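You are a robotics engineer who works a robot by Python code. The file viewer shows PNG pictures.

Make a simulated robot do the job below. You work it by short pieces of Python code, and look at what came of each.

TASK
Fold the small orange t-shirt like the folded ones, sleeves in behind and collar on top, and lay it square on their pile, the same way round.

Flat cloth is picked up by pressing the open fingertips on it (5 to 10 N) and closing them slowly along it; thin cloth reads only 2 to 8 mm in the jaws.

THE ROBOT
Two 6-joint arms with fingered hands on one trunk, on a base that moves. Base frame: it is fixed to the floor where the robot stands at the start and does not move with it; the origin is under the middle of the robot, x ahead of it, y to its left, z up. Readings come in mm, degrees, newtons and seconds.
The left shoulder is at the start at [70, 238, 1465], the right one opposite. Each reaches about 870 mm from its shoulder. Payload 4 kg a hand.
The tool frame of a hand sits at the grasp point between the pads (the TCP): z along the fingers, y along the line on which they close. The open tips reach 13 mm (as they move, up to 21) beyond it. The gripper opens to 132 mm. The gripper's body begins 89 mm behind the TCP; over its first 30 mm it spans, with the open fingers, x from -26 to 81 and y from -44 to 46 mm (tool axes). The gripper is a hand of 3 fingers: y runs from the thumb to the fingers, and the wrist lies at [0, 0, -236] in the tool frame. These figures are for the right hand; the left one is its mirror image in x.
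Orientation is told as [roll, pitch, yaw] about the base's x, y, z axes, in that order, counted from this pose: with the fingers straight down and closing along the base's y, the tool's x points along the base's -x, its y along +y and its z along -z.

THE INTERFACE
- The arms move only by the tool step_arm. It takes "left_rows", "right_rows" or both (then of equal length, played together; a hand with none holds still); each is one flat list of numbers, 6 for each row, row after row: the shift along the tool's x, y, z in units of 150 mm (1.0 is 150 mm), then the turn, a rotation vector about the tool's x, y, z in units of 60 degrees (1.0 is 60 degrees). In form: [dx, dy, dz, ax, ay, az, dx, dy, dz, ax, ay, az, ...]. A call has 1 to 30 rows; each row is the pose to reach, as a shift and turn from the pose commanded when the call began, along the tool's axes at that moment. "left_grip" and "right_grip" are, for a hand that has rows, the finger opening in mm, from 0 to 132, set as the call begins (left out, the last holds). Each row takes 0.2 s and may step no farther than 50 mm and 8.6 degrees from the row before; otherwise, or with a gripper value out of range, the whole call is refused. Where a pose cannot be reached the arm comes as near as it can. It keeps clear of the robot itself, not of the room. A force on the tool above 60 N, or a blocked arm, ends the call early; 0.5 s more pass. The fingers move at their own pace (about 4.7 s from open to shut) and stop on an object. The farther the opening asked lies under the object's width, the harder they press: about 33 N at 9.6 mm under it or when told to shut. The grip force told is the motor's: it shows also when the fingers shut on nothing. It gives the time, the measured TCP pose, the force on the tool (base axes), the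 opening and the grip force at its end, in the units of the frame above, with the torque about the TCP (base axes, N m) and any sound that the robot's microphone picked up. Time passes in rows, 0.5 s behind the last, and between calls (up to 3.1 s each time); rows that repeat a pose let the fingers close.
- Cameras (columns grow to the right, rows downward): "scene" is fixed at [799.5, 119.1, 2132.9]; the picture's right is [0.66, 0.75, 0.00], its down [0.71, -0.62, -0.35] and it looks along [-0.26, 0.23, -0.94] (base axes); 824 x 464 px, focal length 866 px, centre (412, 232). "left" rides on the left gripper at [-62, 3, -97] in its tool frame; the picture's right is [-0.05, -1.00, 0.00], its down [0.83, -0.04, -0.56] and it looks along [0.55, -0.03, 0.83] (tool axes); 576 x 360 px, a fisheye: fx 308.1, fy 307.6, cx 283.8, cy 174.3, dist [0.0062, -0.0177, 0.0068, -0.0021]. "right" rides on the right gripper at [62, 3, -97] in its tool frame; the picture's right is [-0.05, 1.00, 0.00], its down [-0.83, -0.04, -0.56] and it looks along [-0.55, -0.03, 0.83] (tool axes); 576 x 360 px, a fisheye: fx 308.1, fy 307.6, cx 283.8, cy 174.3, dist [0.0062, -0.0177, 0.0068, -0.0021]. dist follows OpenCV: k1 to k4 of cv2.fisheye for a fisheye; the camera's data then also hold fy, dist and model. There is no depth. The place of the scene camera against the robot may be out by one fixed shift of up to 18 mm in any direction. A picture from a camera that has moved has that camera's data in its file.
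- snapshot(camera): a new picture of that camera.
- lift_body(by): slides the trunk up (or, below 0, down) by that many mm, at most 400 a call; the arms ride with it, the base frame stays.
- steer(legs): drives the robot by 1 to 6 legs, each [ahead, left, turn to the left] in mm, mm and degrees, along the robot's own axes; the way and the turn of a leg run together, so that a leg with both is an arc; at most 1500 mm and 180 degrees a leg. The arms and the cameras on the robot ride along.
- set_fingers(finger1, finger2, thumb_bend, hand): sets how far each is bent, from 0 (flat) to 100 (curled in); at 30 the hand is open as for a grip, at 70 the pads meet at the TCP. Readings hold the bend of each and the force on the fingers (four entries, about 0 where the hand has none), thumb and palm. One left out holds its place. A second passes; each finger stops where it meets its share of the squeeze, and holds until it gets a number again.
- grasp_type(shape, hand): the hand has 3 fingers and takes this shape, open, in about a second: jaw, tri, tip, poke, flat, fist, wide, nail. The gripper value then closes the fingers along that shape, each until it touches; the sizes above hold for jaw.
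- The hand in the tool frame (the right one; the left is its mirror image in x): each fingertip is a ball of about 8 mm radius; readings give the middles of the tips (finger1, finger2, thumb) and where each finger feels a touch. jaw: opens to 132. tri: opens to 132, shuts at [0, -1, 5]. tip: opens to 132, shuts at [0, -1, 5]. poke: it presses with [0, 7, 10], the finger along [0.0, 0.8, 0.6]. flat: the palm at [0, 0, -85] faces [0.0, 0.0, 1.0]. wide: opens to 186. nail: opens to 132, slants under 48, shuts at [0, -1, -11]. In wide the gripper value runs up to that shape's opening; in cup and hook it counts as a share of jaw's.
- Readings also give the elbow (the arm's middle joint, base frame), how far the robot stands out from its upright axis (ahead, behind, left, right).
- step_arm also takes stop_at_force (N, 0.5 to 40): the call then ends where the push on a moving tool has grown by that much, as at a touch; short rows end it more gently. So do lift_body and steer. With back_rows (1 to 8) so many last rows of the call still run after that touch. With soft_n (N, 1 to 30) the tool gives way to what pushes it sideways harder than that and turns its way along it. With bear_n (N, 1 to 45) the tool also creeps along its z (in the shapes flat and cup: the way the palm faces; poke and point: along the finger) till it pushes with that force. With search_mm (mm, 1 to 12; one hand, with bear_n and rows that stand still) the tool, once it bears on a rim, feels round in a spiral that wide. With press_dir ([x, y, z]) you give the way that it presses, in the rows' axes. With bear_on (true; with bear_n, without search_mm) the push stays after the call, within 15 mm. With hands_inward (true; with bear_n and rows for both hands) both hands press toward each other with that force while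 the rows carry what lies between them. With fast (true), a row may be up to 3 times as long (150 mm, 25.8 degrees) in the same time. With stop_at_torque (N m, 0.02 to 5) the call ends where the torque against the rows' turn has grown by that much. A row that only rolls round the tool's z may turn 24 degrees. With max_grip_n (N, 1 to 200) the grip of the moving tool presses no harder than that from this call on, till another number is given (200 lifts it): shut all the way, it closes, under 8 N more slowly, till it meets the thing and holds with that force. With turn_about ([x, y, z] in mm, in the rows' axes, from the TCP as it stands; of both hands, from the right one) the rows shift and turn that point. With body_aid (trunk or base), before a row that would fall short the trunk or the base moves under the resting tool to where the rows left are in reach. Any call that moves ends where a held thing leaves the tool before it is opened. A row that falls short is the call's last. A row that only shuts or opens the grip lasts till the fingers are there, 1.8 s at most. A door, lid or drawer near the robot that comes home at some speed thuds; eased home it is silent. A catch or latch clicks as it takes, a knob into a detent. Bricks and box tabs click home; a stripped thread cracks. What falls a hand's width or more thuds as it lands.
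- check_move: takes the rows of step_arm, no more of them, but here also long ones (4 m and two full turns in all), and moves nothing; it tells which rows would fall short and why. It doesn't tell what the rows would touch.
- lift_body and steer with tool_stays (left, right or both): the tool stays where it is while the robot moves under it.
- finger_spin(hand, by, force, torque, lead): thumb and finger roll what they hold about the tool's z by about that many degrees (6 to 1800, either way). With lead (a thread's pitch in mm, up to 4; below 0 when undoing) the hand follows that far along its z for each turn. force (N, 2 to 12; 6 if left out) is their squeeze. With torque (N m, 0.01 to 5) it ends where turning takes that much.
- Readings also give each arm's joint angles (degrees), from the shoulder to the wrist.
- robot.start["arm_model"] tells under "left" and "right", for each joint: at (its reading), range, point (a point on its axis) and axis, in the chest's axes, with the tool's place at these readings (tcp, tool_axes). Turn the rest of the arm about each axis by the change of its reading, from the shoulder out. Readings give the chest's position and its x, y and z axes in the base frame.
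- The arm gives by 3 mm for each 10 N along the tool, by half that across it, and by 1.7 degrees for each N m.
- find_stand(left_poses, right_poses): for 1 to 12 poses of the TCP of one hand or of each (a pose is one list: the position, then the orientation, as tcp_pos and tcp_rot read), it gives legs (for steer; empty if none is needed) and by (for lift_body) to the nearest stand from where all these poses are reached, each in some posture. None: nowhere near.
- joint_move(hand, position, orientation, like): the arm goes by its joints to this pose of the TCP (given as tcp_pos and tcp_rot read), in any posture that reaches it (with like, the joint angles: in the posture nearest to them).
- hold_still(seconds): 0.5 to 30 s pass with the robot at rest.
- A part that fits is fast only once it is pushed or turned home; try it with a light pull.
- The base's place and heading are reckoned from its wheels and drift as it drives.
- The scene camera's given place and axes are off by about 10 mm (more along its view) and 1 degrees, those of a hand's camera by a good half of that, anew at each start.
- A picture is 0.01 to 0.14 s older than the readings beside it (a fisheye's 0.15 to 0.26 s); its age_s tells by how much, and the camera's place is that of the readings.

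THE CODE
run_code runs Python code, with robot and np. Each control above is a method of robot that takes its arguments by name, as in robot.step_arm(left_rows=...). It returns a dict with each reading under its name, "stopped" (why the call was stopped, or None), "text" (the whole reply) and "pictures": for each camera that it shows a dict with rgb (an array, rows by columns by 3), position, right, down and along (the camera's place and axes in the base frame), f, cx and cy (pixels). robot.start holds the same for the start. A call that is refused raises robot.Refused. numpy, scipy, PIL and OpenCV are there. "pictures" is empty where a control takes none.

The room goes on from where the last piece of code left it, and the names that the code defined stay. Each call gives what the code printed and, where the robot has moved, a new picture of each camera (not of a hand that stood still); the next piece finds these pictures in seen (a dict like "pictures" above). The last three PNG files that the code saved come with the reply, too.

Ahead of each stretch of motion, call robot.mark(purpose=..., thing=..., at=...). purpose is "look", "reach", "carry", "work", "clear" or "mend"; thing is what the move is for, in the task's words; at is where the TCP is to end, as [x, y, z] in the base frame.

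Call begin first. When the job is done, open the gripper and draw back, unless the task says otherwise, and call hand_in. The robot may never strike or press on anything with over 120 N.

Request:
begin()

```text
The code runs in /workdir/runs/start0.
time: 0.0
left_tcp_pos: [382.1, 491.2, 1086.5]
left_tcp_rot: [0.0, 0.0, -0.1]
left_force: [0.0, 0.0, 0.0]
left_wrist_torque: [0.0, 0.0, 0.0]
left_gripper_width: 131.9
left_gripper_force: 0.1
left_shape: jaw
left_bend: [30.0, 30.0, 30.0]
left_finger forces: [0.1, 0.0, 0.0, 0.0, 0.1, 0.0]
left_fingertips: [[-12.0, 74.0, 5.0], [11.7, 74.3, 5.0], [0.1, -75.3, 4.1]]
left_joint angles: [-23.4, 88.7, 0.0, 107.9, 81.2, -68.0, 109.2]
left_elbow: [95.0, 558.0, 1446.0]
right_tcp_pos: [544.4, -236.8, 1031.1]
right_tcp_rot: [0.0, 0.1, 0.0]
right_force: [0.0, 0.0, 0.0]
right_wrist_torque: [0.0, 0.0, 0.0]
right_gripper_width: 131.9
right_gripper_force: 0.0
right_shape: jaw
right_bend: [30.0, 30.0, 30.0]
right_finger forces: [0.1, 0.0, 0.1, 0.0, 0.1, 0.0]
right_fingertips: [[12.1, 74.1, 5.2], [-12.1, 74.1, 4.9], [0.6, -74.9, 4.4]]
right_joint angles: [25.6, 0.1, 0.0, 84.5, 0.1, -110.0, -90.0]
right_elbow: [235.0, -237.9, 1189.0]
trunk travel left (down, up): [-910.0, 30.0]
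robot x, y, heading: [0.3, 0.2, -0.1]
stands out: [580.0, 240.0, 620.0, 320.0]
chest position: [3.3, 1.7, 1464.4]
chest axes: [[1.0, 0.0, -0.0022], [0.0, 1.0, -0.0012], [0.0022, 0.0012, 1.0]]
at 0 s; pictures: scene, right, left
```

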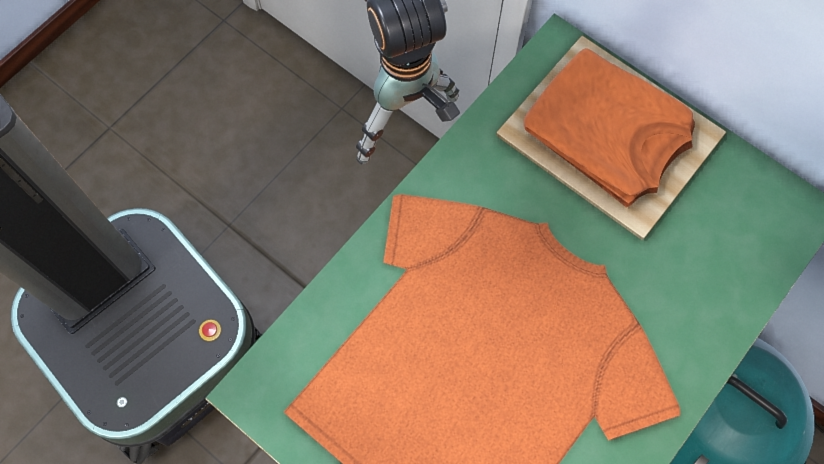

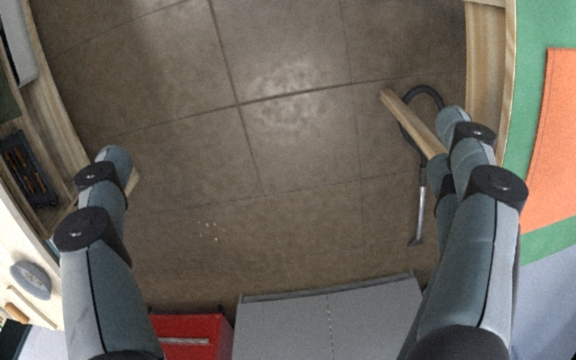

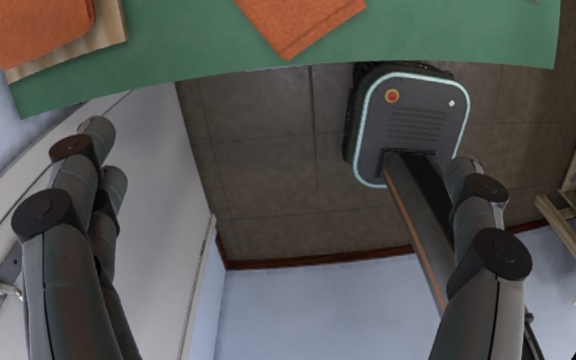

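```python
import numpy as np, cv2
from PIL import Image
print(robot.start.keys())
P=robot.start['pictures']
for k,v in P.items():
    print(k,{a:b for a,b in v.items() if a!='rgb'})
print(robot.start['arm_model'])
im=P['scene']['rgb']
Image.fromarray(im).resize((1648,928),Image.LANCZOS).save('scene2x.png')
Image.fromarray(im[0:260,470:760]).resize((1160,1040),Image.LANCZOS).save('pile.png')
```

```text
dict_keys(['stopped', 'text', 'time', 'left_tcp_pos', 'left_tcp_rot', 'left_force', 'left_wrist_torque', 'left_gripper_width', 'left_gripper_force', 'left_shape', 'left_bend', 'left_finger forces', 'left_fingertips', 'left_joint angles', 'left_elbow', 'right_tcp_pos', 'right_tcp_rot', 'right_force', 'right_wrist_torque', 'right_gripper_width', 'right_gripper_force', 'right_shape', 'right_bend', 'right_finger forces', 'right_fingertips', 'right_joint angles', 'right_elbow', 'trunk travel left (down, up)', 'robot x, y, heading', 'stands out', 'chest position', 'chest axes', 'pictures', 'arm_model'])
scene {'position': array([ 799.5,  119.1, 2132.9]), 'right': array([0.6587, 0.7524, 0.    ]), 'down': array([ 0.7053, -0.6174, -0.3484]), 'along': array([-0.2622,  0.2295, -0.9373]), 'f': 865.8, 'cx': 412.0, 'cy': 232.0, 'age_s': 0.093}
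right {'position': array([ 482.2, -233.5, 1127.8]), 'right': array([ 5.210e-02,  9.986e-01, -1.000e-04]), 'down': array([ 0.8313, -0.0433,  0.554 ]), 'along': array([ 0.5533, -0.0289, -0.8325]), 'f': 308.1, 'cx': 283.8, 'cy': 174.3, 'fy': 307.6, 'dist': array([ 0.0062, -0.0177,  0.0068, -0.0021]), 'model': 'fisheye', 'age_s': 0.205}
left {'position': array([ 444.8,  494.3, 1183.3]), 'right': array([ 5.060e-02, -9.987e-01, -3.000e-04]), 'down': array([-0.8306, -0.0422,  0.5552]), 'along': array([-0.5545, -0.0279, -0.8317]), 'f': 308.1, 'cx': 283.8, 'cy': 174.3, 'fy': 307.6, 'dist': array([ 0.0062, -0.0177,  0.0068, -0.0021]), 'model': 'fisheye', 'age_s': 0.206}
{'left': {'at': [-23.45, 88.73, 0.0, 107.86, 81.17, -68.01, 109.23], 'range': [[-66.0, 170.0], [-23.0, 147.0], [0.0, 0.0], [2.0, 144.0], [-164.0, 164.0], [-115.0, 115.0], [-172.0, 172.0]], 'point': [[66.7, 166.2, 0.8], [66.7, 236.0, 0.9], [65.9, 332.1, -1.0], [91.4, 556.5, -17.2], [188.1, 554.0, -58.8], [376.1, 488.4, -138.3], [376.4, 488.4, -193.3]], 'axis': [[0.0, -1.0, -0.0012], [0.9183, 0.0005, -0.3959], [0.0, 0.0, 0.0], [-0.3958, -0.0212, -0.9181], [-0.8768, 0.3062, 0.3709], [-0.3308, -0.9437, -0.0029], [-0.0046, -0.0015, 1.0]], 'slides': [False, False, False, False, False, False, False], 'tcp': [377.2, 488.7, -374.7], 'tool_axes': [[-1.0, 0.0016, -0.0046], [0.0016, 1.0, 0.0015], [0.0046, 0.0015, -1.0]]}, 'right': {'at': [25.56, 0.06, 0.0, 84.5, 0.08, -110.01, -89.97], 'range': [[-66.0, 170.0], [-23.0, 147.0], [0.0, 0.0], [2.0, 144.0], [-164.0, 164.0], [-115.0, 115.0], [-172.0, 172.0]], 'point': [[66.7, -169.6, 0.4], [66.7, -239.4, 0.3], [108.4, -239.4, -86.3], [232.7, -239.4, -275.6], [337.7, -239.4, -268.8], [539.1, -239.6, -194.7], [539.2, -239.5, -249.7]], 'axis': [[0.0, -1.0, -0.0012], [-0.9011, 0.0005, -0.4335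], [0.0, 0.0, 0.0], [-0.0005, -1.0, -0.0002], [0.9385, -0.0005, 0.3452], [0.0, -1.0, -0.0015], [0.0033, 0.0015, -1.0]], 'slides': [False, False, False, False, False, False, False], 'tcp': [539.8, -239.2, -431.1], 'tool_axes': [[-1.0, 0.0005, -0.0033], [0.0005, 1.0, 0.0015], [0.0033, 0.0015, -1.0]]}}
at 0 s; pictures: scene2x.png, pile.png
```

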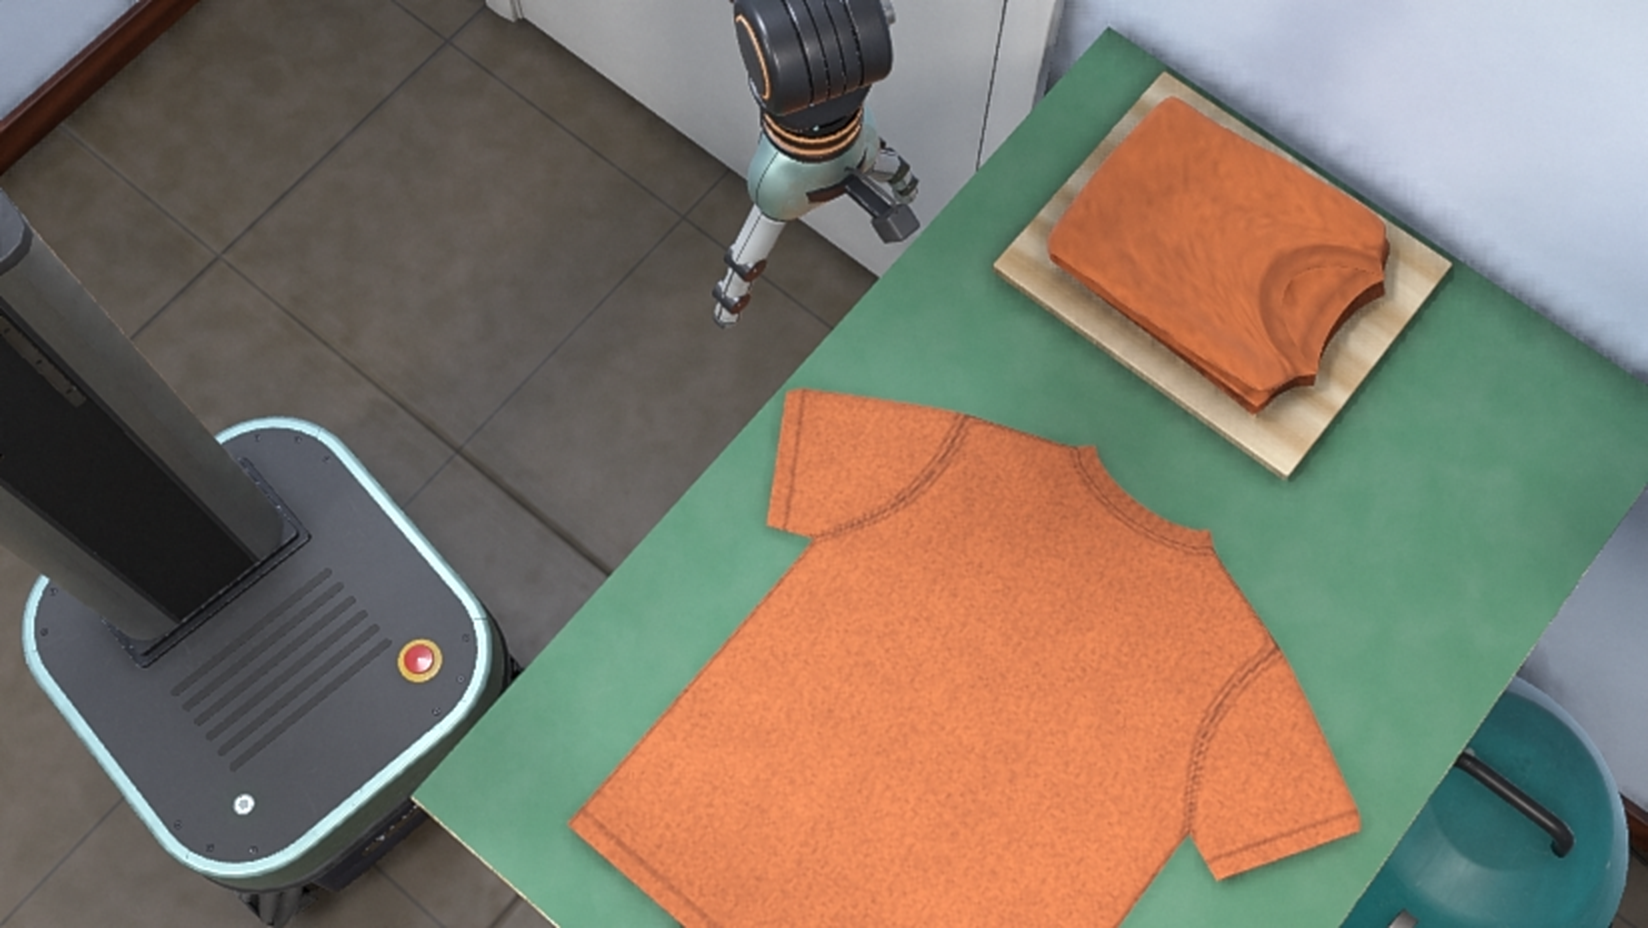

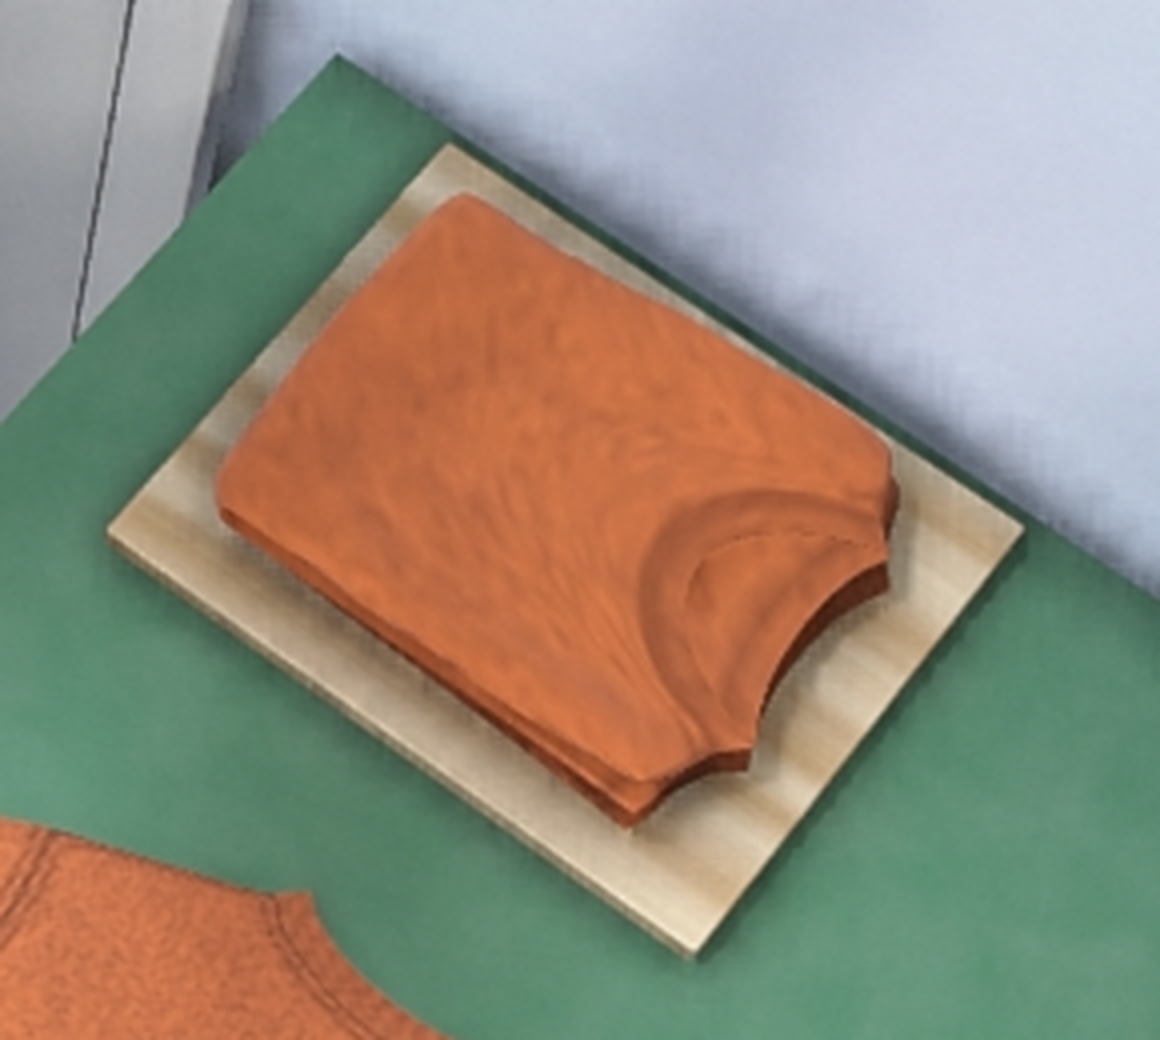

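```python
def ray(c,u,v):
    if c.get('model')=='fisheye':
        K=np.array([[c['f'],0,c['cx']],[0,c['fy'],c['cy']],[0,0,1.]])
        p=cv2.fisheye.undistortPoints(np.array([[[u,v]]],float),K,np.array(c['dist'],float).reshape(4,1))[0,0]
        x,y=p
    else:
        x=(u-c['cx'])/c['f'];y=(v-c['cy'])/c['f']
    d=x*np.array(c['right'])+y*np.array(c['down'])+np.array(c['along'])
    return np.array(c['position'],float),d/np.linalg.norm(d)
def onz(c,u,v,z):
    o,d=ray(c,u,v);return o+d*(z-o[2])/d[2]
def tri(*obs):
    A=np.zeros((3,3));b=np.zeros(3);R=[]
    for c,u,v in obs:
        o,d=ray(c,u,v);M=np.eye(3)-np.outer(d,d);A+=M;b+=M@o;R.append((o,M))
    p=np.linalg.solve(A,b)
    return p.round(1),[round(float(np.linalg.norm(M@(p-o))),1) for o,M in R]
def proj(c,p):
    p=np.atleast_2d(np.array(p,float))-np.array(c['position'])
    X=p@np.array(c['right']);Y=p@np.array(c['down']);Z=p@np.array(c['along'])
    if c.get('model')=='fisheye':
        r=np.hypot(X,Y);th=np.arctan2(r,Z);k=c['dist']
        td=th*(1+k[0]*th**2+k[1]*th**4+k[2]*th**6+k[3]*th**8)
        s=td/np.maximum(r,1e-9)
        return np.stack([c['cx']+c['f']*X*s,c['cy']+c['fy']*Y*s],-1)
    return np.stack([c['cx']+c['f']*X/Z,c['cy']+c['f']*Y/Z],-1)
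S,L,Rr=P['scene'],P['left'],P['right']
print(tri((S,394,195),(L,289,60)))
print(tri((S,384,262),(L,367,7)))
print(tri((S,497,133),(L,127,40)))
print(tri((S,555,14),(L,20,119)))
print(tri((S,207,399),(L,556,69)))
print(tri((S,285,411),(Rr,548,48)))
Image.fromarray(L['rgb']).resize((1728,1080),Image.LANCZOS).save('l.png')
Image.fromarray(Rr['rgb']).resize((1728,1080),Image.LANCZOS).save('r.png')
```

```text
(array([345.3, 480.6, 750.3]), [4.6, 4.6])
(array([433.1, 384.2, 774.5]), [4.7, 4.7])
(array([407.1, 647.1, 882.4]), [7.5, 7.5])
(array([306.3, 881.3, 860.7]), [2.3, 2.3])
(array([421.6,  28.4, 788.6]), [0.3, 0.3])
(array([516.3, 109.1, 810.7]), [4.2, 4.2])
at 0 s; pictures: l.png, r.png
```

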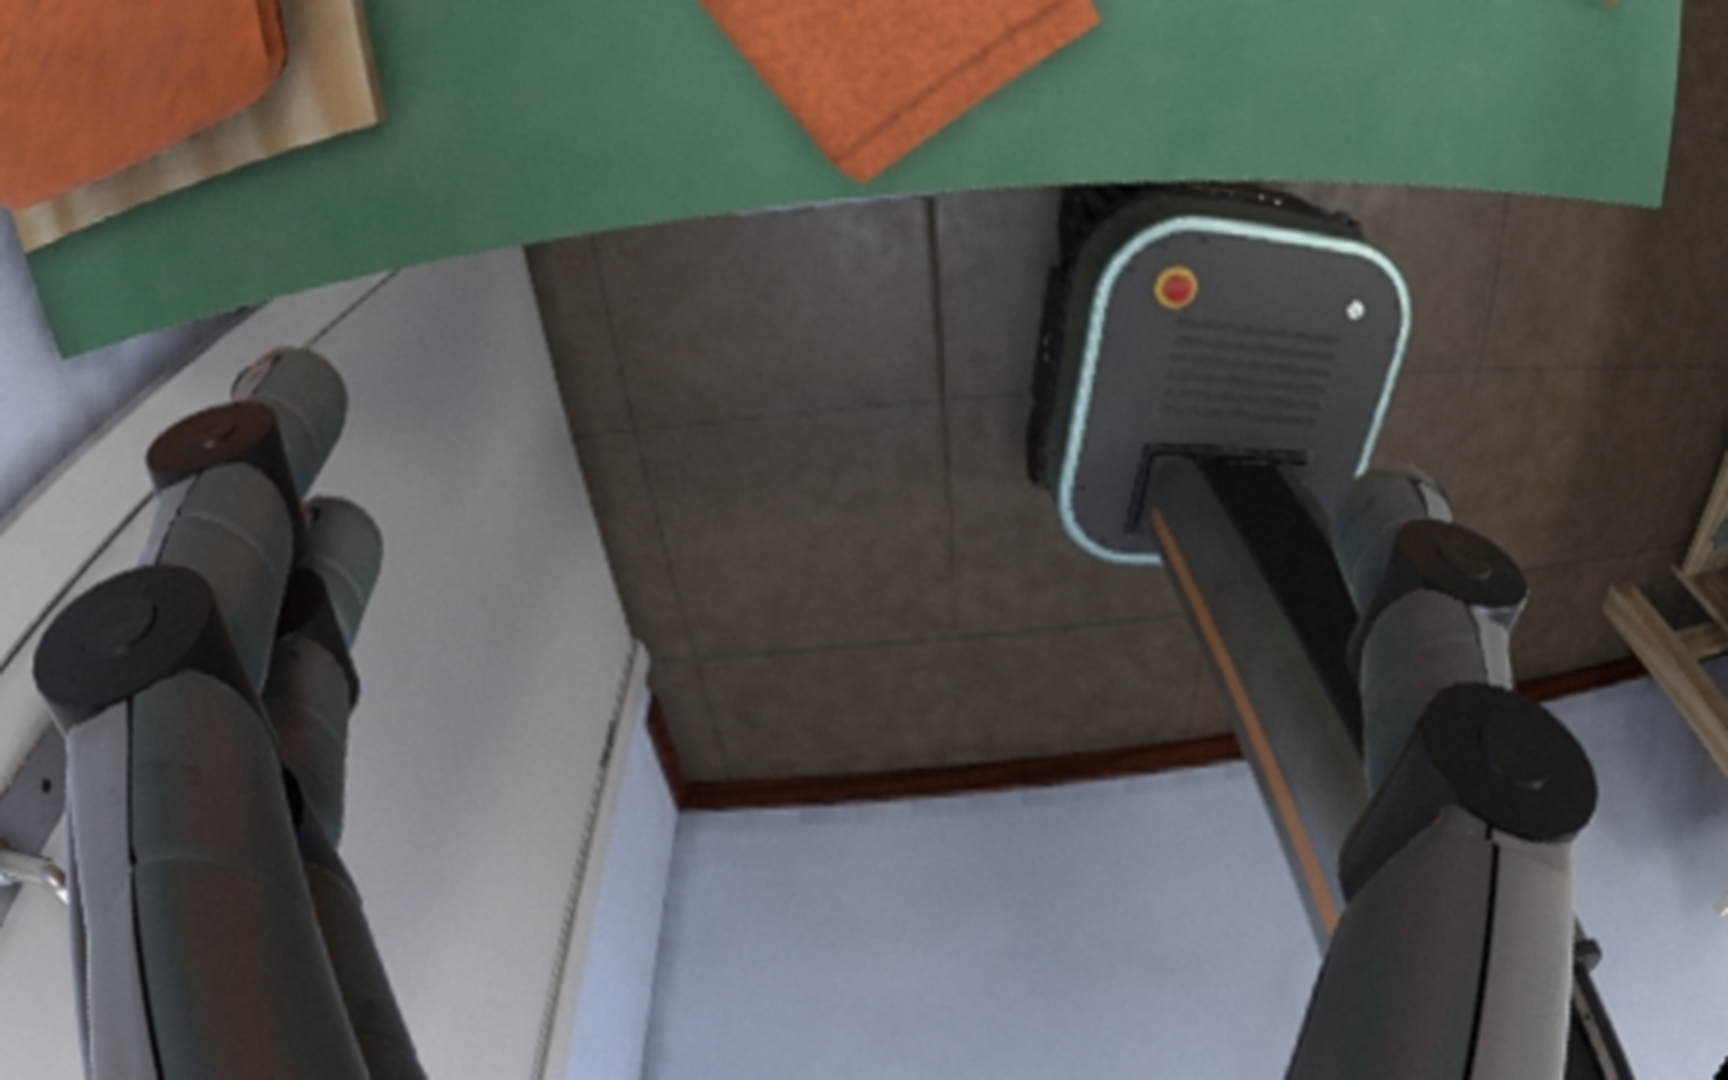

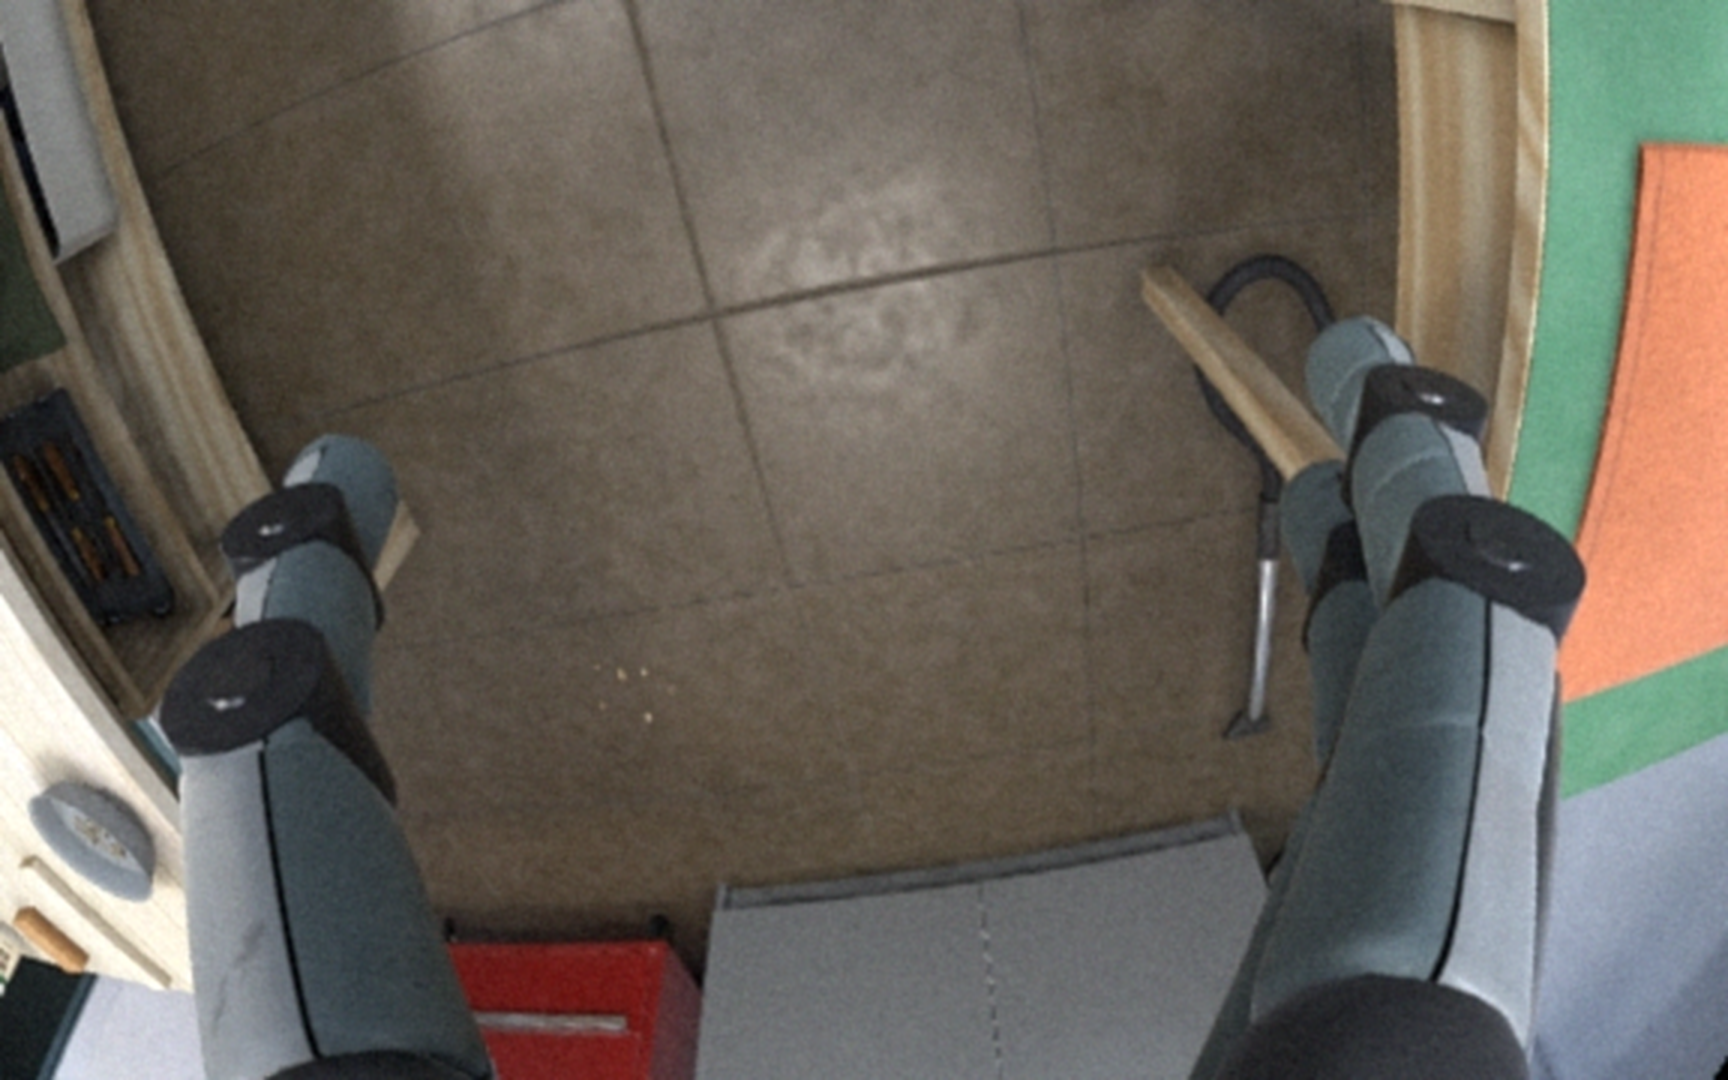

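```python
from scipy.optimize import least_squares
from scipy.spatial.transform import Rotation as Rot
def adj(c,d):
    c=dict(c);R=Rot.from_rotvec(np.radians(d[3:6])).as_matrix()
    c['position']=np.array(c['position'])+d[:3]
    for k in('right','down','along'):c[k]=R@np.array(c[k])
    return c
def toolR(rot):
    return Rot.from_euler('xyz',rot,degrees=True).as_matrix()@np.diag([-1,1,-1.])
st=robot.start
RL=toolR(st['left_tcp_rot']);tips=np.array(st['left_tcp_pos'])+np.array(st['left_fingertips'])@RL.T
print(tips,proj(S,tips))
Image.fromarray(S['rgb'][0:200,320:520]).resize((1000,1000),Image.LANCZOS).save('hand.png')
Image.fromarray(S['rgb'][180:464,180:700]).resize((1560,852),Image.LANCZOS).save('shirt.png')
```

```text
[[ 394.22913602  565.17894335 1081.5       ]
 [ 370.52969572  565.52030718 1081.5       ]
 [ 381.86857693  415.90028922 1082.4       ]] [[461.7953208   90.65833051]
 [450.46015902  79.19126821]
 [373.42641849 148.7122209 ]]
at 0 s; pictures: hand.png, shirt.png
```

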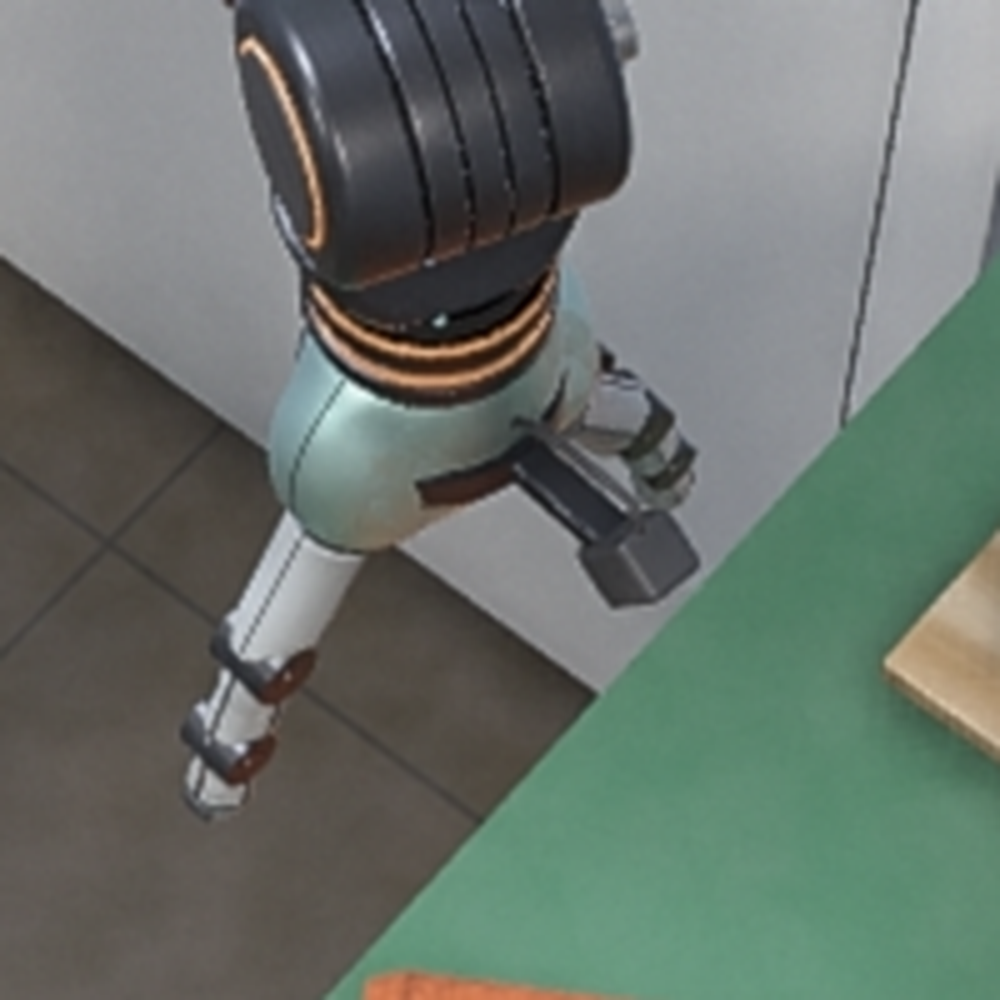

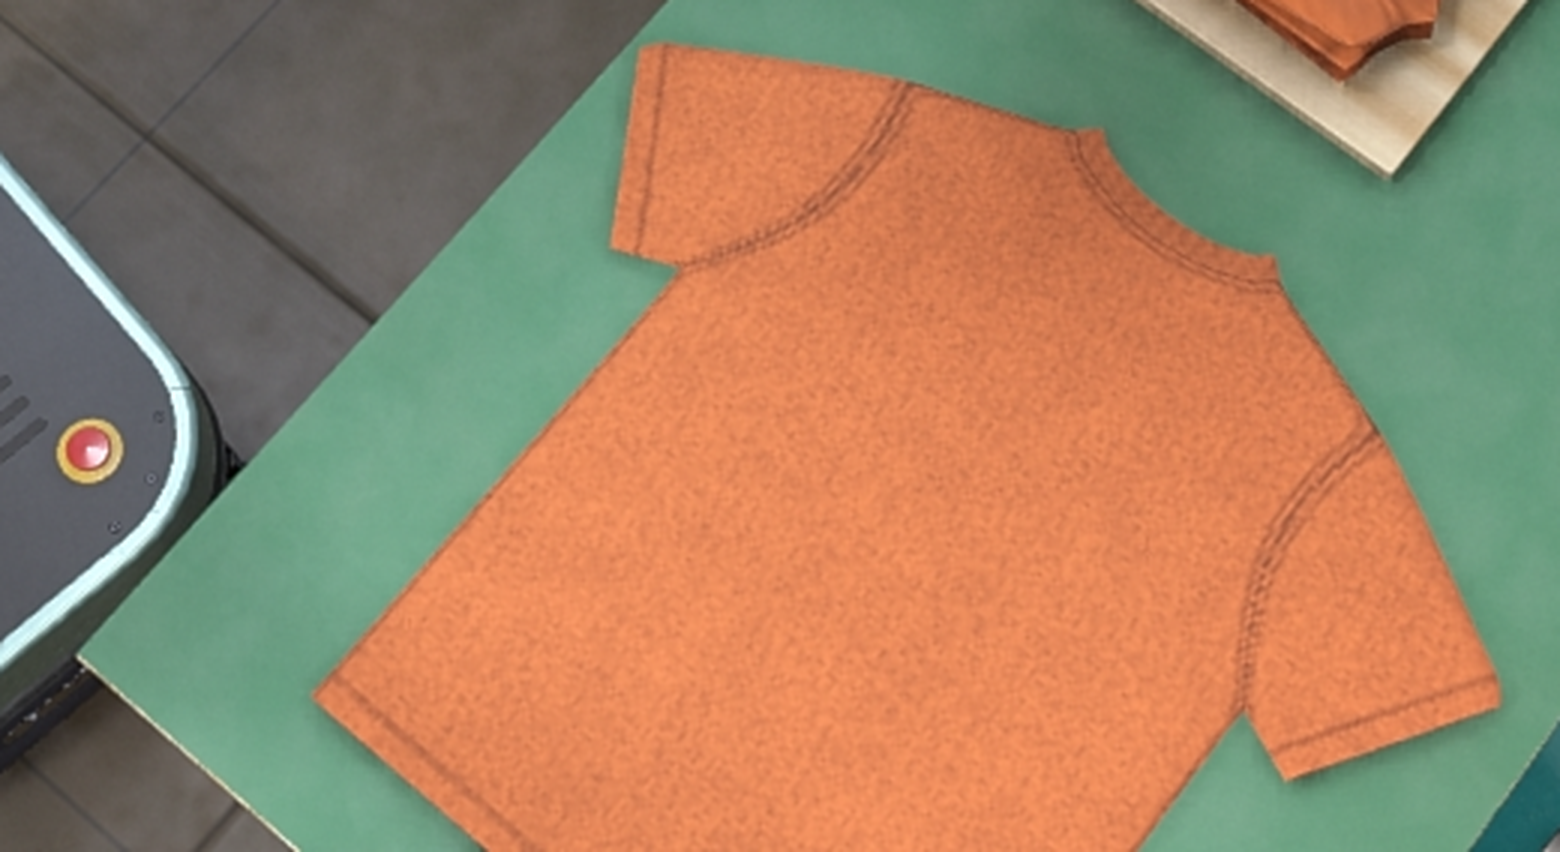

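```python
obs=[ # name, dz, list of (cam,u,v)
 ('slv1',3,[('S',393.3,195.3),('L',288.3,60.3)]),
 ('slv2',3,[('S',383.7,262),('L',366.7,6.3)]),
 ('board',10,[('S',497,132.5),('L',127,40.5)]),
 ('tc1',0,[('S',555,14),('L',20.7,119.3)]),
 ('tc2',0,[('S',206.5,399),('L',554,69)]),
 ('hem1',3,[('S',284.7,411.7),('R',547.5,48),('L',538,2)]),
 ('board2',10,[('S',582.5,35.7),('L',8,84)]),
]
cams={'S':S,'L':L,'R':Rr}
def res(x):
    cs={'S':adj(S,x[0:6]),'L':adj(L,x[6:12]),'R':adj(Rr,x[12:18])};z=x[18]
    r=list(x[0:3]/12)+list(x[3:6]/0.7)+list(x[6:9]/3.5)+list(x[9:12]/0.45)+list(x[12:15]/3.5)+list(x[15:18]/0.45)
    for i,(n,dz,ob) in enumerate(obs):
        p=[x[19+2*i],x[20+2*i],z+dz]
        for c,u,v in ob:r+=list((proj(cs[c],p)[0]-[u-0.5,v-0.5])/1.0)
    r+=list((proj(cs['S'],tips[2])[0]-[363,158.5])/1.5)
    r+=list((proj(cs['S'],tips[0])[0]-[452,97])/2.5)
    return np.array(r)
x0=np.zeros(19+2*len(obs));x0[18]=800
for i,(n,dz,ob) in enumerate(obs):x0[19+2*i:21+2*i]=onz(S,ob[0][1],ob[0][2],800)[:2]
f=least_squares(res,x0);x=f.x
print(x[:19].round(2),f.cost,np.sqrt(np.linalg.inv(f.jac.T@f.jac)[18,18]));print(x[19:].reshape(-1,2).round(1));print(f.fun.round(1))
dS=x[:6];dL=x[6:12];dR=x[12:18];ZT=x[18]
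def topview(c,z,x0=250,x1=1100,y0=-50,y1=1000,s=1.2,grid=True):
    # picture: up = +x, left = +y
    H=int((x1-x0)*s);W=int((y1-y0)*s)
    X=x1-(np.arange(H)+.5)/s;Y=y1-(np.arange(W)+.5)/s
    G=np.stack(list(np.meshgrid(X,Y,indexing='ij'))+[np.full((H,W),z)],-1).reshape(-1,3)
    uv=proj(c,G).reshape(H,W,2).astype(np.float32)
    im=cv2.remap(np.ascontiguousarray(c['rgb']),uv[...,0],uv[...,1],cv2.INTER_CUBIC)
    if grid:
        ov=im.copy()
        for xx in range(int(np.ceil(x0/50))*50,int(x1),50):
            r=int((x1-xx)*s);cv2.line(ov,(0,r),(W,r),(255,255,255),1);cv2.putText(im,str(xx),(2,r-2),0,0.45,(255,255,0),1);cv2.putText(ov,str(xx),(2,r-2),0,0.45,(255,255,0),1)
        for yy in range(int(np.ceil(y0/50))*50,int(y1),50):
            r=int((y1-yy)*s);cv2.line(ov,(r,0),(r,H),(255,255,255),1);cv2.putText(im,str(yy),(r+2,12),0,0.45,(255,255,0),1);cv2.putText(ov,str(yy),(r+2,12),0,0.45,(255,255,0),1)
        im=cv2.addWeighted(im,.7,ov,.3,0)
    return im
Image.fromarray(topview(adj(S,dS),ZT)).save('top.png')
```

```text
[-8.8000e-01  4.9100e+00  6.3200e+00  3.0000e-01  4.0000e-02 -7.5000e-01
 -1.9200e+00  1.2200e+00 -9.1000e-01 -4.6000e-01  1.0000e-01  7.0000e-02
  7.0000e-01  1.1800e+00  1.3600e+00  2.5000e-01 -8.0000e-02 -6.0000e-02
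  8.0123e+02] 4.373612533790596 4.307867282527914
[[358.6 483.4]
 [436.1 393.9]
 [390.6 690.7]
 [283.4 942.9]
 [419.2  45. ]
 [514.5 122. ]
 [353.1 941.2]]
[-0.1  0.4  0.5  0.4  0.1 -1.1 -0.5  0.3 -0.3 -1.   0.2  0.2  0.2  0.3
  0.4  0.6 -0.2 -0.1  0.4  0.6 -0.1  0.6  0.3  0.5 -0.1  0.4 -0.4  0.3
 -0.4 -0.  -0.1 -0.4  0.2 -0.4 -0.  -0.1  0.1 -0.1 -0.5 -0.3  0.2  0.1
  0.2 -0.5  0.2 -0.3  0.5 -0.2  0.4 -0.8 -0.4  0.6]
at 0 s; pictures: top.png
```

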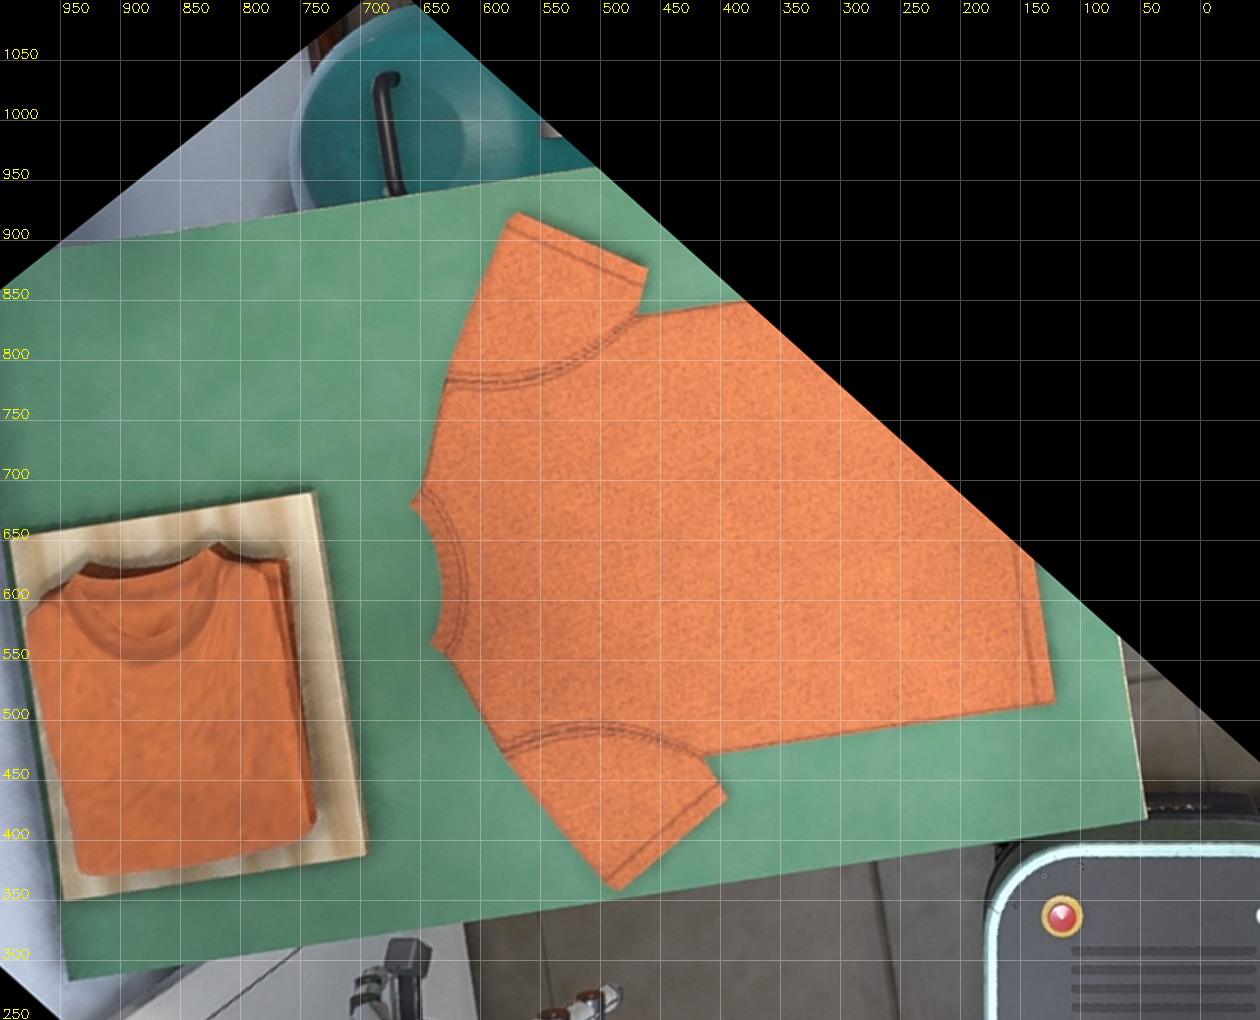

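```python
TH=np.radians(8.6);O=np.array([419.2,45.0,0]);U=np.array([np.cos(TH),np.sin(TH),0]);V=np.array([-np.sin(TH),np.cos(TH),0]);Zv=np.array([0,0,1.])
RT=np.stack([U,V,Zv],1)
def T2B(p):return O+np.array(p,float)@RT.T
def B2T(p):return (np.array(p,float)-O)@RT
def tview(c,z,u0=-50,u1=650,v0=-50,v1=950,s=1.5,grid=50):
    H=int((u1-u0)*s);W=int((v1-v0)*s)
    X=u1-(np.arange(H)+.5)/s;Y=v1-(np.arange(W)+.5)/s
    G=T2B(np.stack(list(np.meshgrid(X,Y,indexing='ij'))+[np.full((H,W),z)],-1).reshape(-1,3))
    uv=proj(c,G).reshape(H,W,2).astype(np.float32)
    im=cv2.remap(np.ascontiguousarray(c['rgb']),uv[...,0],uv[...,1],cv2.INTER_CUBIC)
    if grid:
        ov=im.copy()
        for xx in range(int(np.ceil(u0/grid))*grid,int(u1),grid):
            r=int((u1-xx)*s);cv2.line(ov,(0,r),(W,r),(255,255,255),1)
            for I in(im,ov):cv2.putText(I,str(xx),(2,r-2),0,0.45,(255,255,0),1)
        for yy in range(int(np.ceil(v0/grid))*grid,int(v1),grid):
            r=int((v1-yy)*s);cv2.line(ov,(r,0),(r,H),(255,255,255),1)
            for I in(im,ov):cv2.putText(I,str(yy),(r+2,12),0,0.45,(255,255,0),1)
        im=cv2.addWeighted(im,.7,ov,.3,0)
    return im
S0=adj(S,dS)
Image.fromarray(tview(S0,ZT+2)).save('top.png')
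pts={'slvN_top':(393.3,195.3),'slvN_low':(383.7,262),'pitN':(406,269),'hemN':(284.7,411.7),'shN':(483,207.5),'neckN':(547.5,223),'neckF':(605,265.5),'shF':(639,323.5),'slvF_top':(680.5,414),'slvF_low':(609,440),'pitF':(595.5,416.5),'sideF':(558,463)}
for k,(u,v) in pts.items():print(k,B2T(onz(S0,u-.5,v-.5,ZT+3)).round(1))
print('far hem from right cam edge',[B2T(onz(adj(Rr,dR),u,v,ZT+3)).round(1) for u,v in[(547.5,48),(526,182),(521,234),(575,216)]])
print('pile corner',B2T(tri((S0,524.5,123),(adj(L,dL),88,29))[0]),tri((S0,524.5,123),(adj(L,dL),88,29))[1])
Image.fromarray(tview(S0,ZT+45,0,400,620,950,3,grid=25)).save('piletop.png')
```

```text
slvN_top [  4.3 443.1 804.2]
slvN_low [ 67.8 342.7 804.2]
pitN [103.4 356.6 804.2]
hemN [106.6  62.  804.2]
shN [133.7 521.2 804.2]
neckN [233.1 567.3 804.2]
neckF [349.2 567.  804.2]
shF [446.5 521.7 804.2]
slvF_top [575.8 443.9 804.2]
slvF_low [513.7 342.3 804.2]
pitF [477.6 358.2 804.2]
sideF [474.  265.9 804.2]
far hem from right cam edge [array([106.3,  62.6, 804.2]), array([331.7,  65.2, 804.2]), array([468. , 101.9, 804.2]), array([474.8, 282.2, 804.2])]
pile corner [ 99.42973494 676.84189277 837.6       ] [2.1, 2.1]
at 0 s; pictures: top.png, piletop.png
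```

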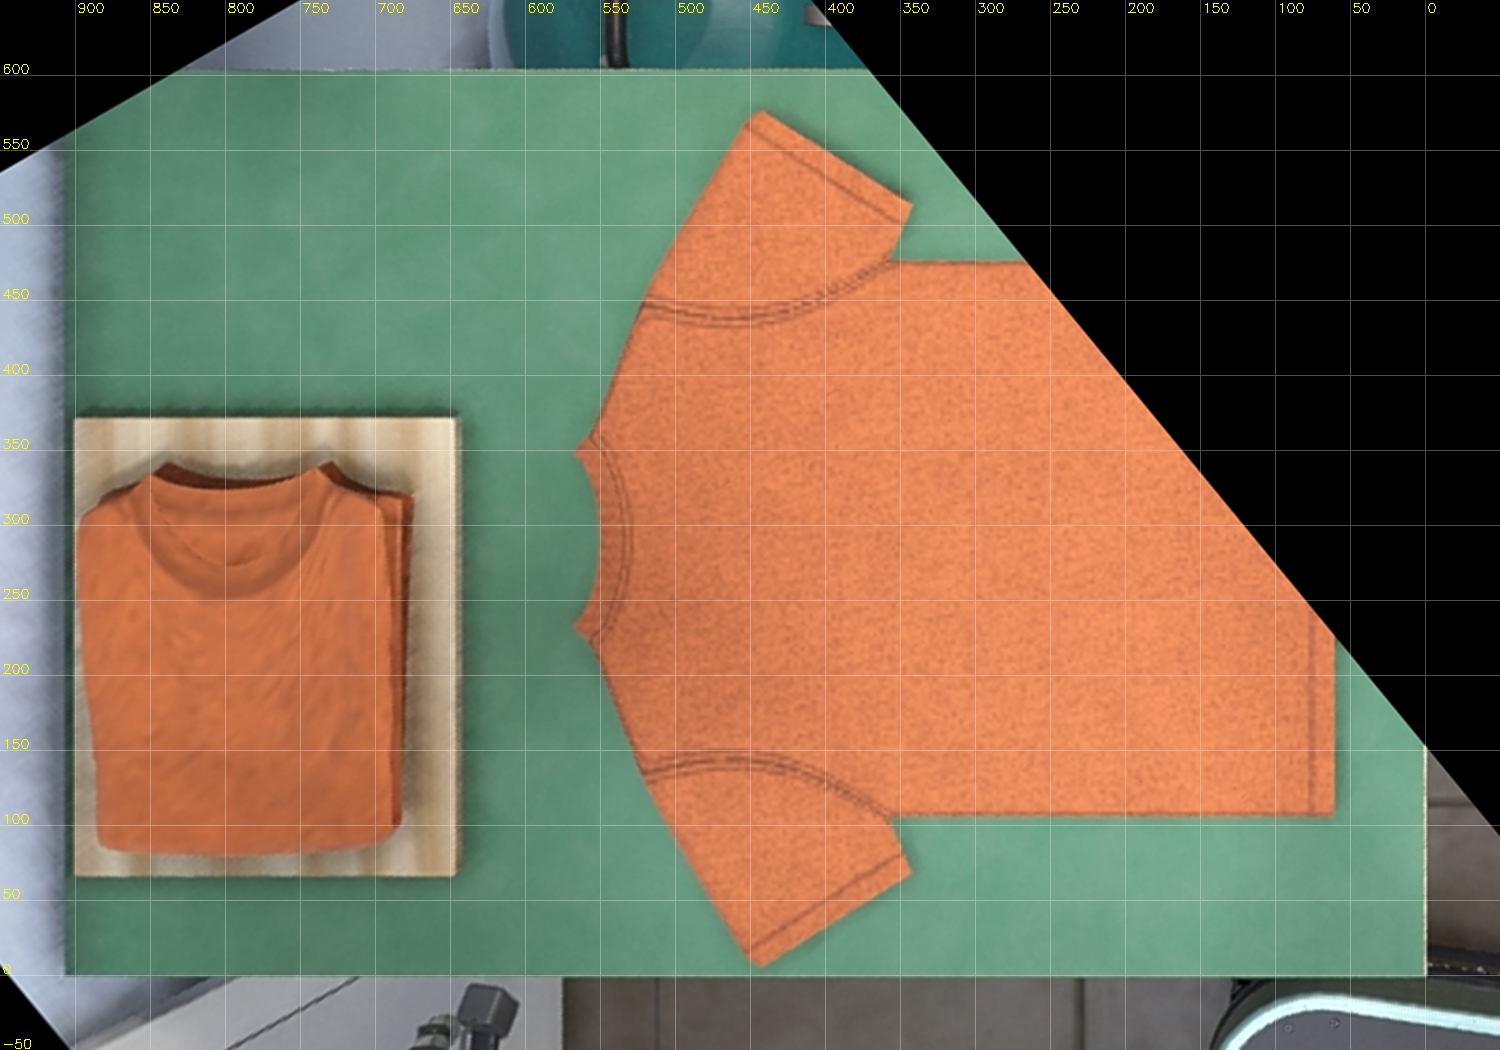

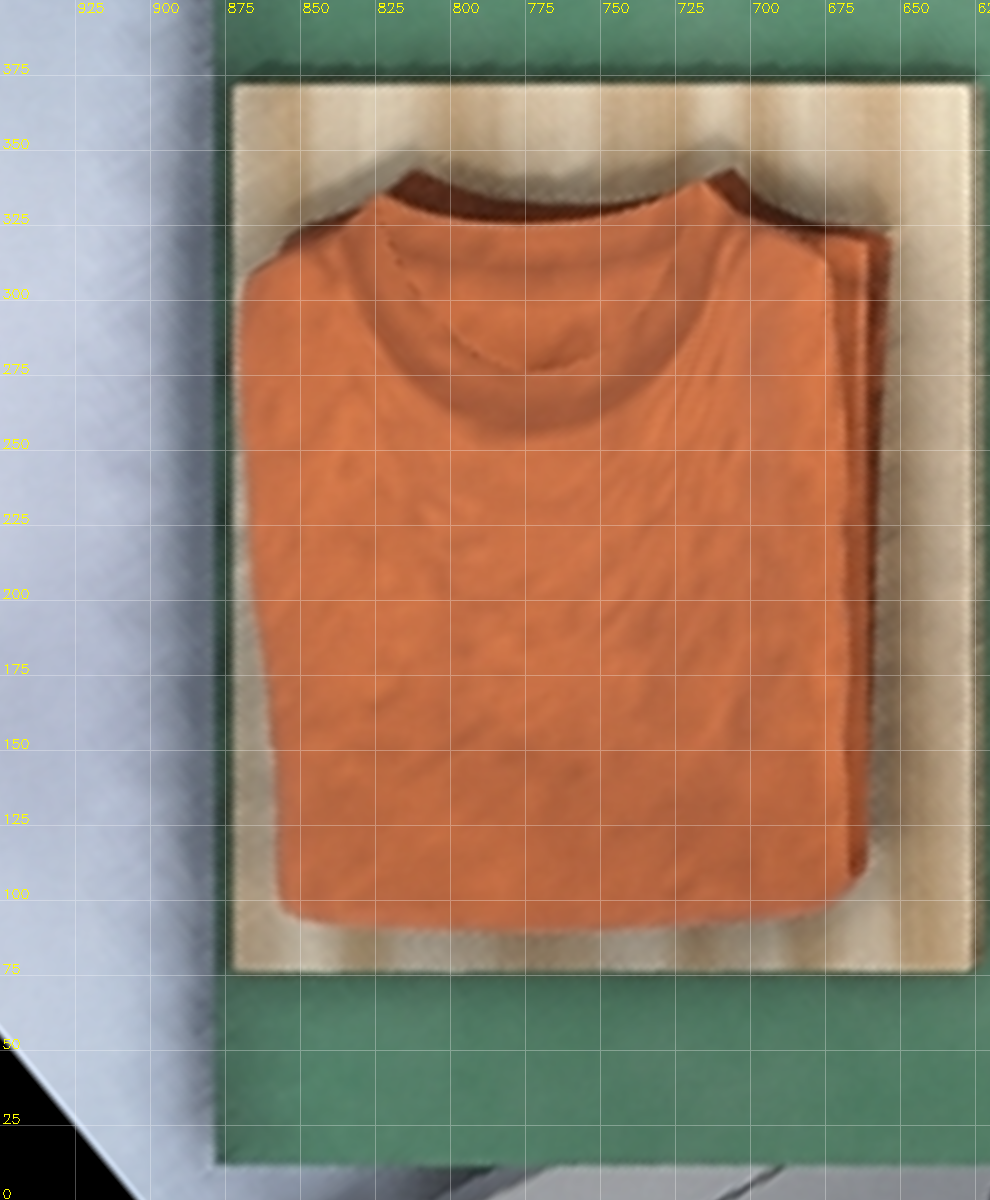

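```python
for u,v in[(258,8),(438,138),(350,76),(243,2),(0,87),(100,0)]:print('floor',B2T(onz(S0,u,v,0)).round())
L0=adj(L,dL);R0=adj(Rr,dR)
for u,v in[(176,82),(212,212),(226,268),(410,252),(217,230)]:print('floorL',B2T(onz(L0,u,v,0)).round())
for u,v in[(383,96),(390,88),(240,302),(410,277),(150,315),(138,176)]:print('floorR',B2T(onz(R0,u,v,0)).round())
print('robot',B2T([0,0,0]))
AM=robot.start['arm_model']
def fk(h,q):
    m=AM[h];R=np.eye(3);t=np.zeros(3);pts=[]
    for i in range(7):
        a=np.array(m['axis'][i]);p=np.array(m['point'][i]);pts.append(R@p+t)
        if np.linalg.norm(a)<.1:continue
        Ri=Rot.from_rotvec(a/np.linalg.norm(a)*np.radians(q[i]-m['at'][i])).as_matrix()
        t=R@(p-Ri@p)+t;R=R@Ri
    return R@np.array(m['tcp'])+t,R@np.array(m['tool_axes']).T,np.array(pts)
for h in('left','right'):
    for q in([25,0,0,85,0,-110,0],[0,45,0,90,0,-90,0],[0,45,0,90,45,-90,0]):
        p,R,pt=fk(h,q);print(h,q,p.round(),Rot.from_matrix(R@np.diag([-1,1,-1.])).as_euler('xyz',degrees=True).round(),pt[3].round(),pt[5].round())
```

```text
floor [-910.  901.    0.]
floor [-239.  907.    0.]
floor [-554.  900.    0.]
floor [-958.  888.    0.]
floor [-1289.   247.     0.]
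floor [-1286.   627.     0.]
floorL [-202.  903.    0.]
floorL [-894.  901.    0.]
floorL [-1351.   930.     0.]
floorL [-1355.  -207.     0.]
floorL [-1024.   906.     0.]
floorR [475.  29.   0.]
floorR [445.  61.   0.]
floorR [1707. -925.    0.]
floorR [1711.  207.    0.]
floorR [ 1848. -1728.     0.]
floorR [  628. -1114.     0.]
robot [-421.21576539   18.19117882    0.        ]
left [25, 0, 0, 85, 0, -110, 0] [ 537.  236. -432.] [  0.   0. -90.] [ 230.  236. -277.] [ 536.  236. -196.]
left [0, 45, 0, 90, 0, -90, 0] [ 413.  651. -413.] [  0.  45. -90.] [  97.  463. -225.] [ 413.  484. -246.]
left [0, 45, 0, 90, 45, -90, 0] [ 413.  484. -482.] [  0.   0. -90.] [  97.  463. -225.] [ 413.  484. -246.]
right [25, 0, 0, 85, 0, -110, 0] [ 537. -239. -433.] [  0.   0. -90.] [ 230. -239. -277.] [ 536. -239. -197.]
right [0, 45, 0, 90, 0, -90, 0] [ 413. -654. -414.] [  0. -45. -90.] [  97. -466. -227.] [ 413. -487. -247.]
right [0, 45, 0, 90, 45, -90, 0] [ 413. -487. -483.] [  0.   0. -90.] [  97. -466. -227.] [ 413. -487. -247.]
at 0 s; pictures: none, as the robot has not moved
```

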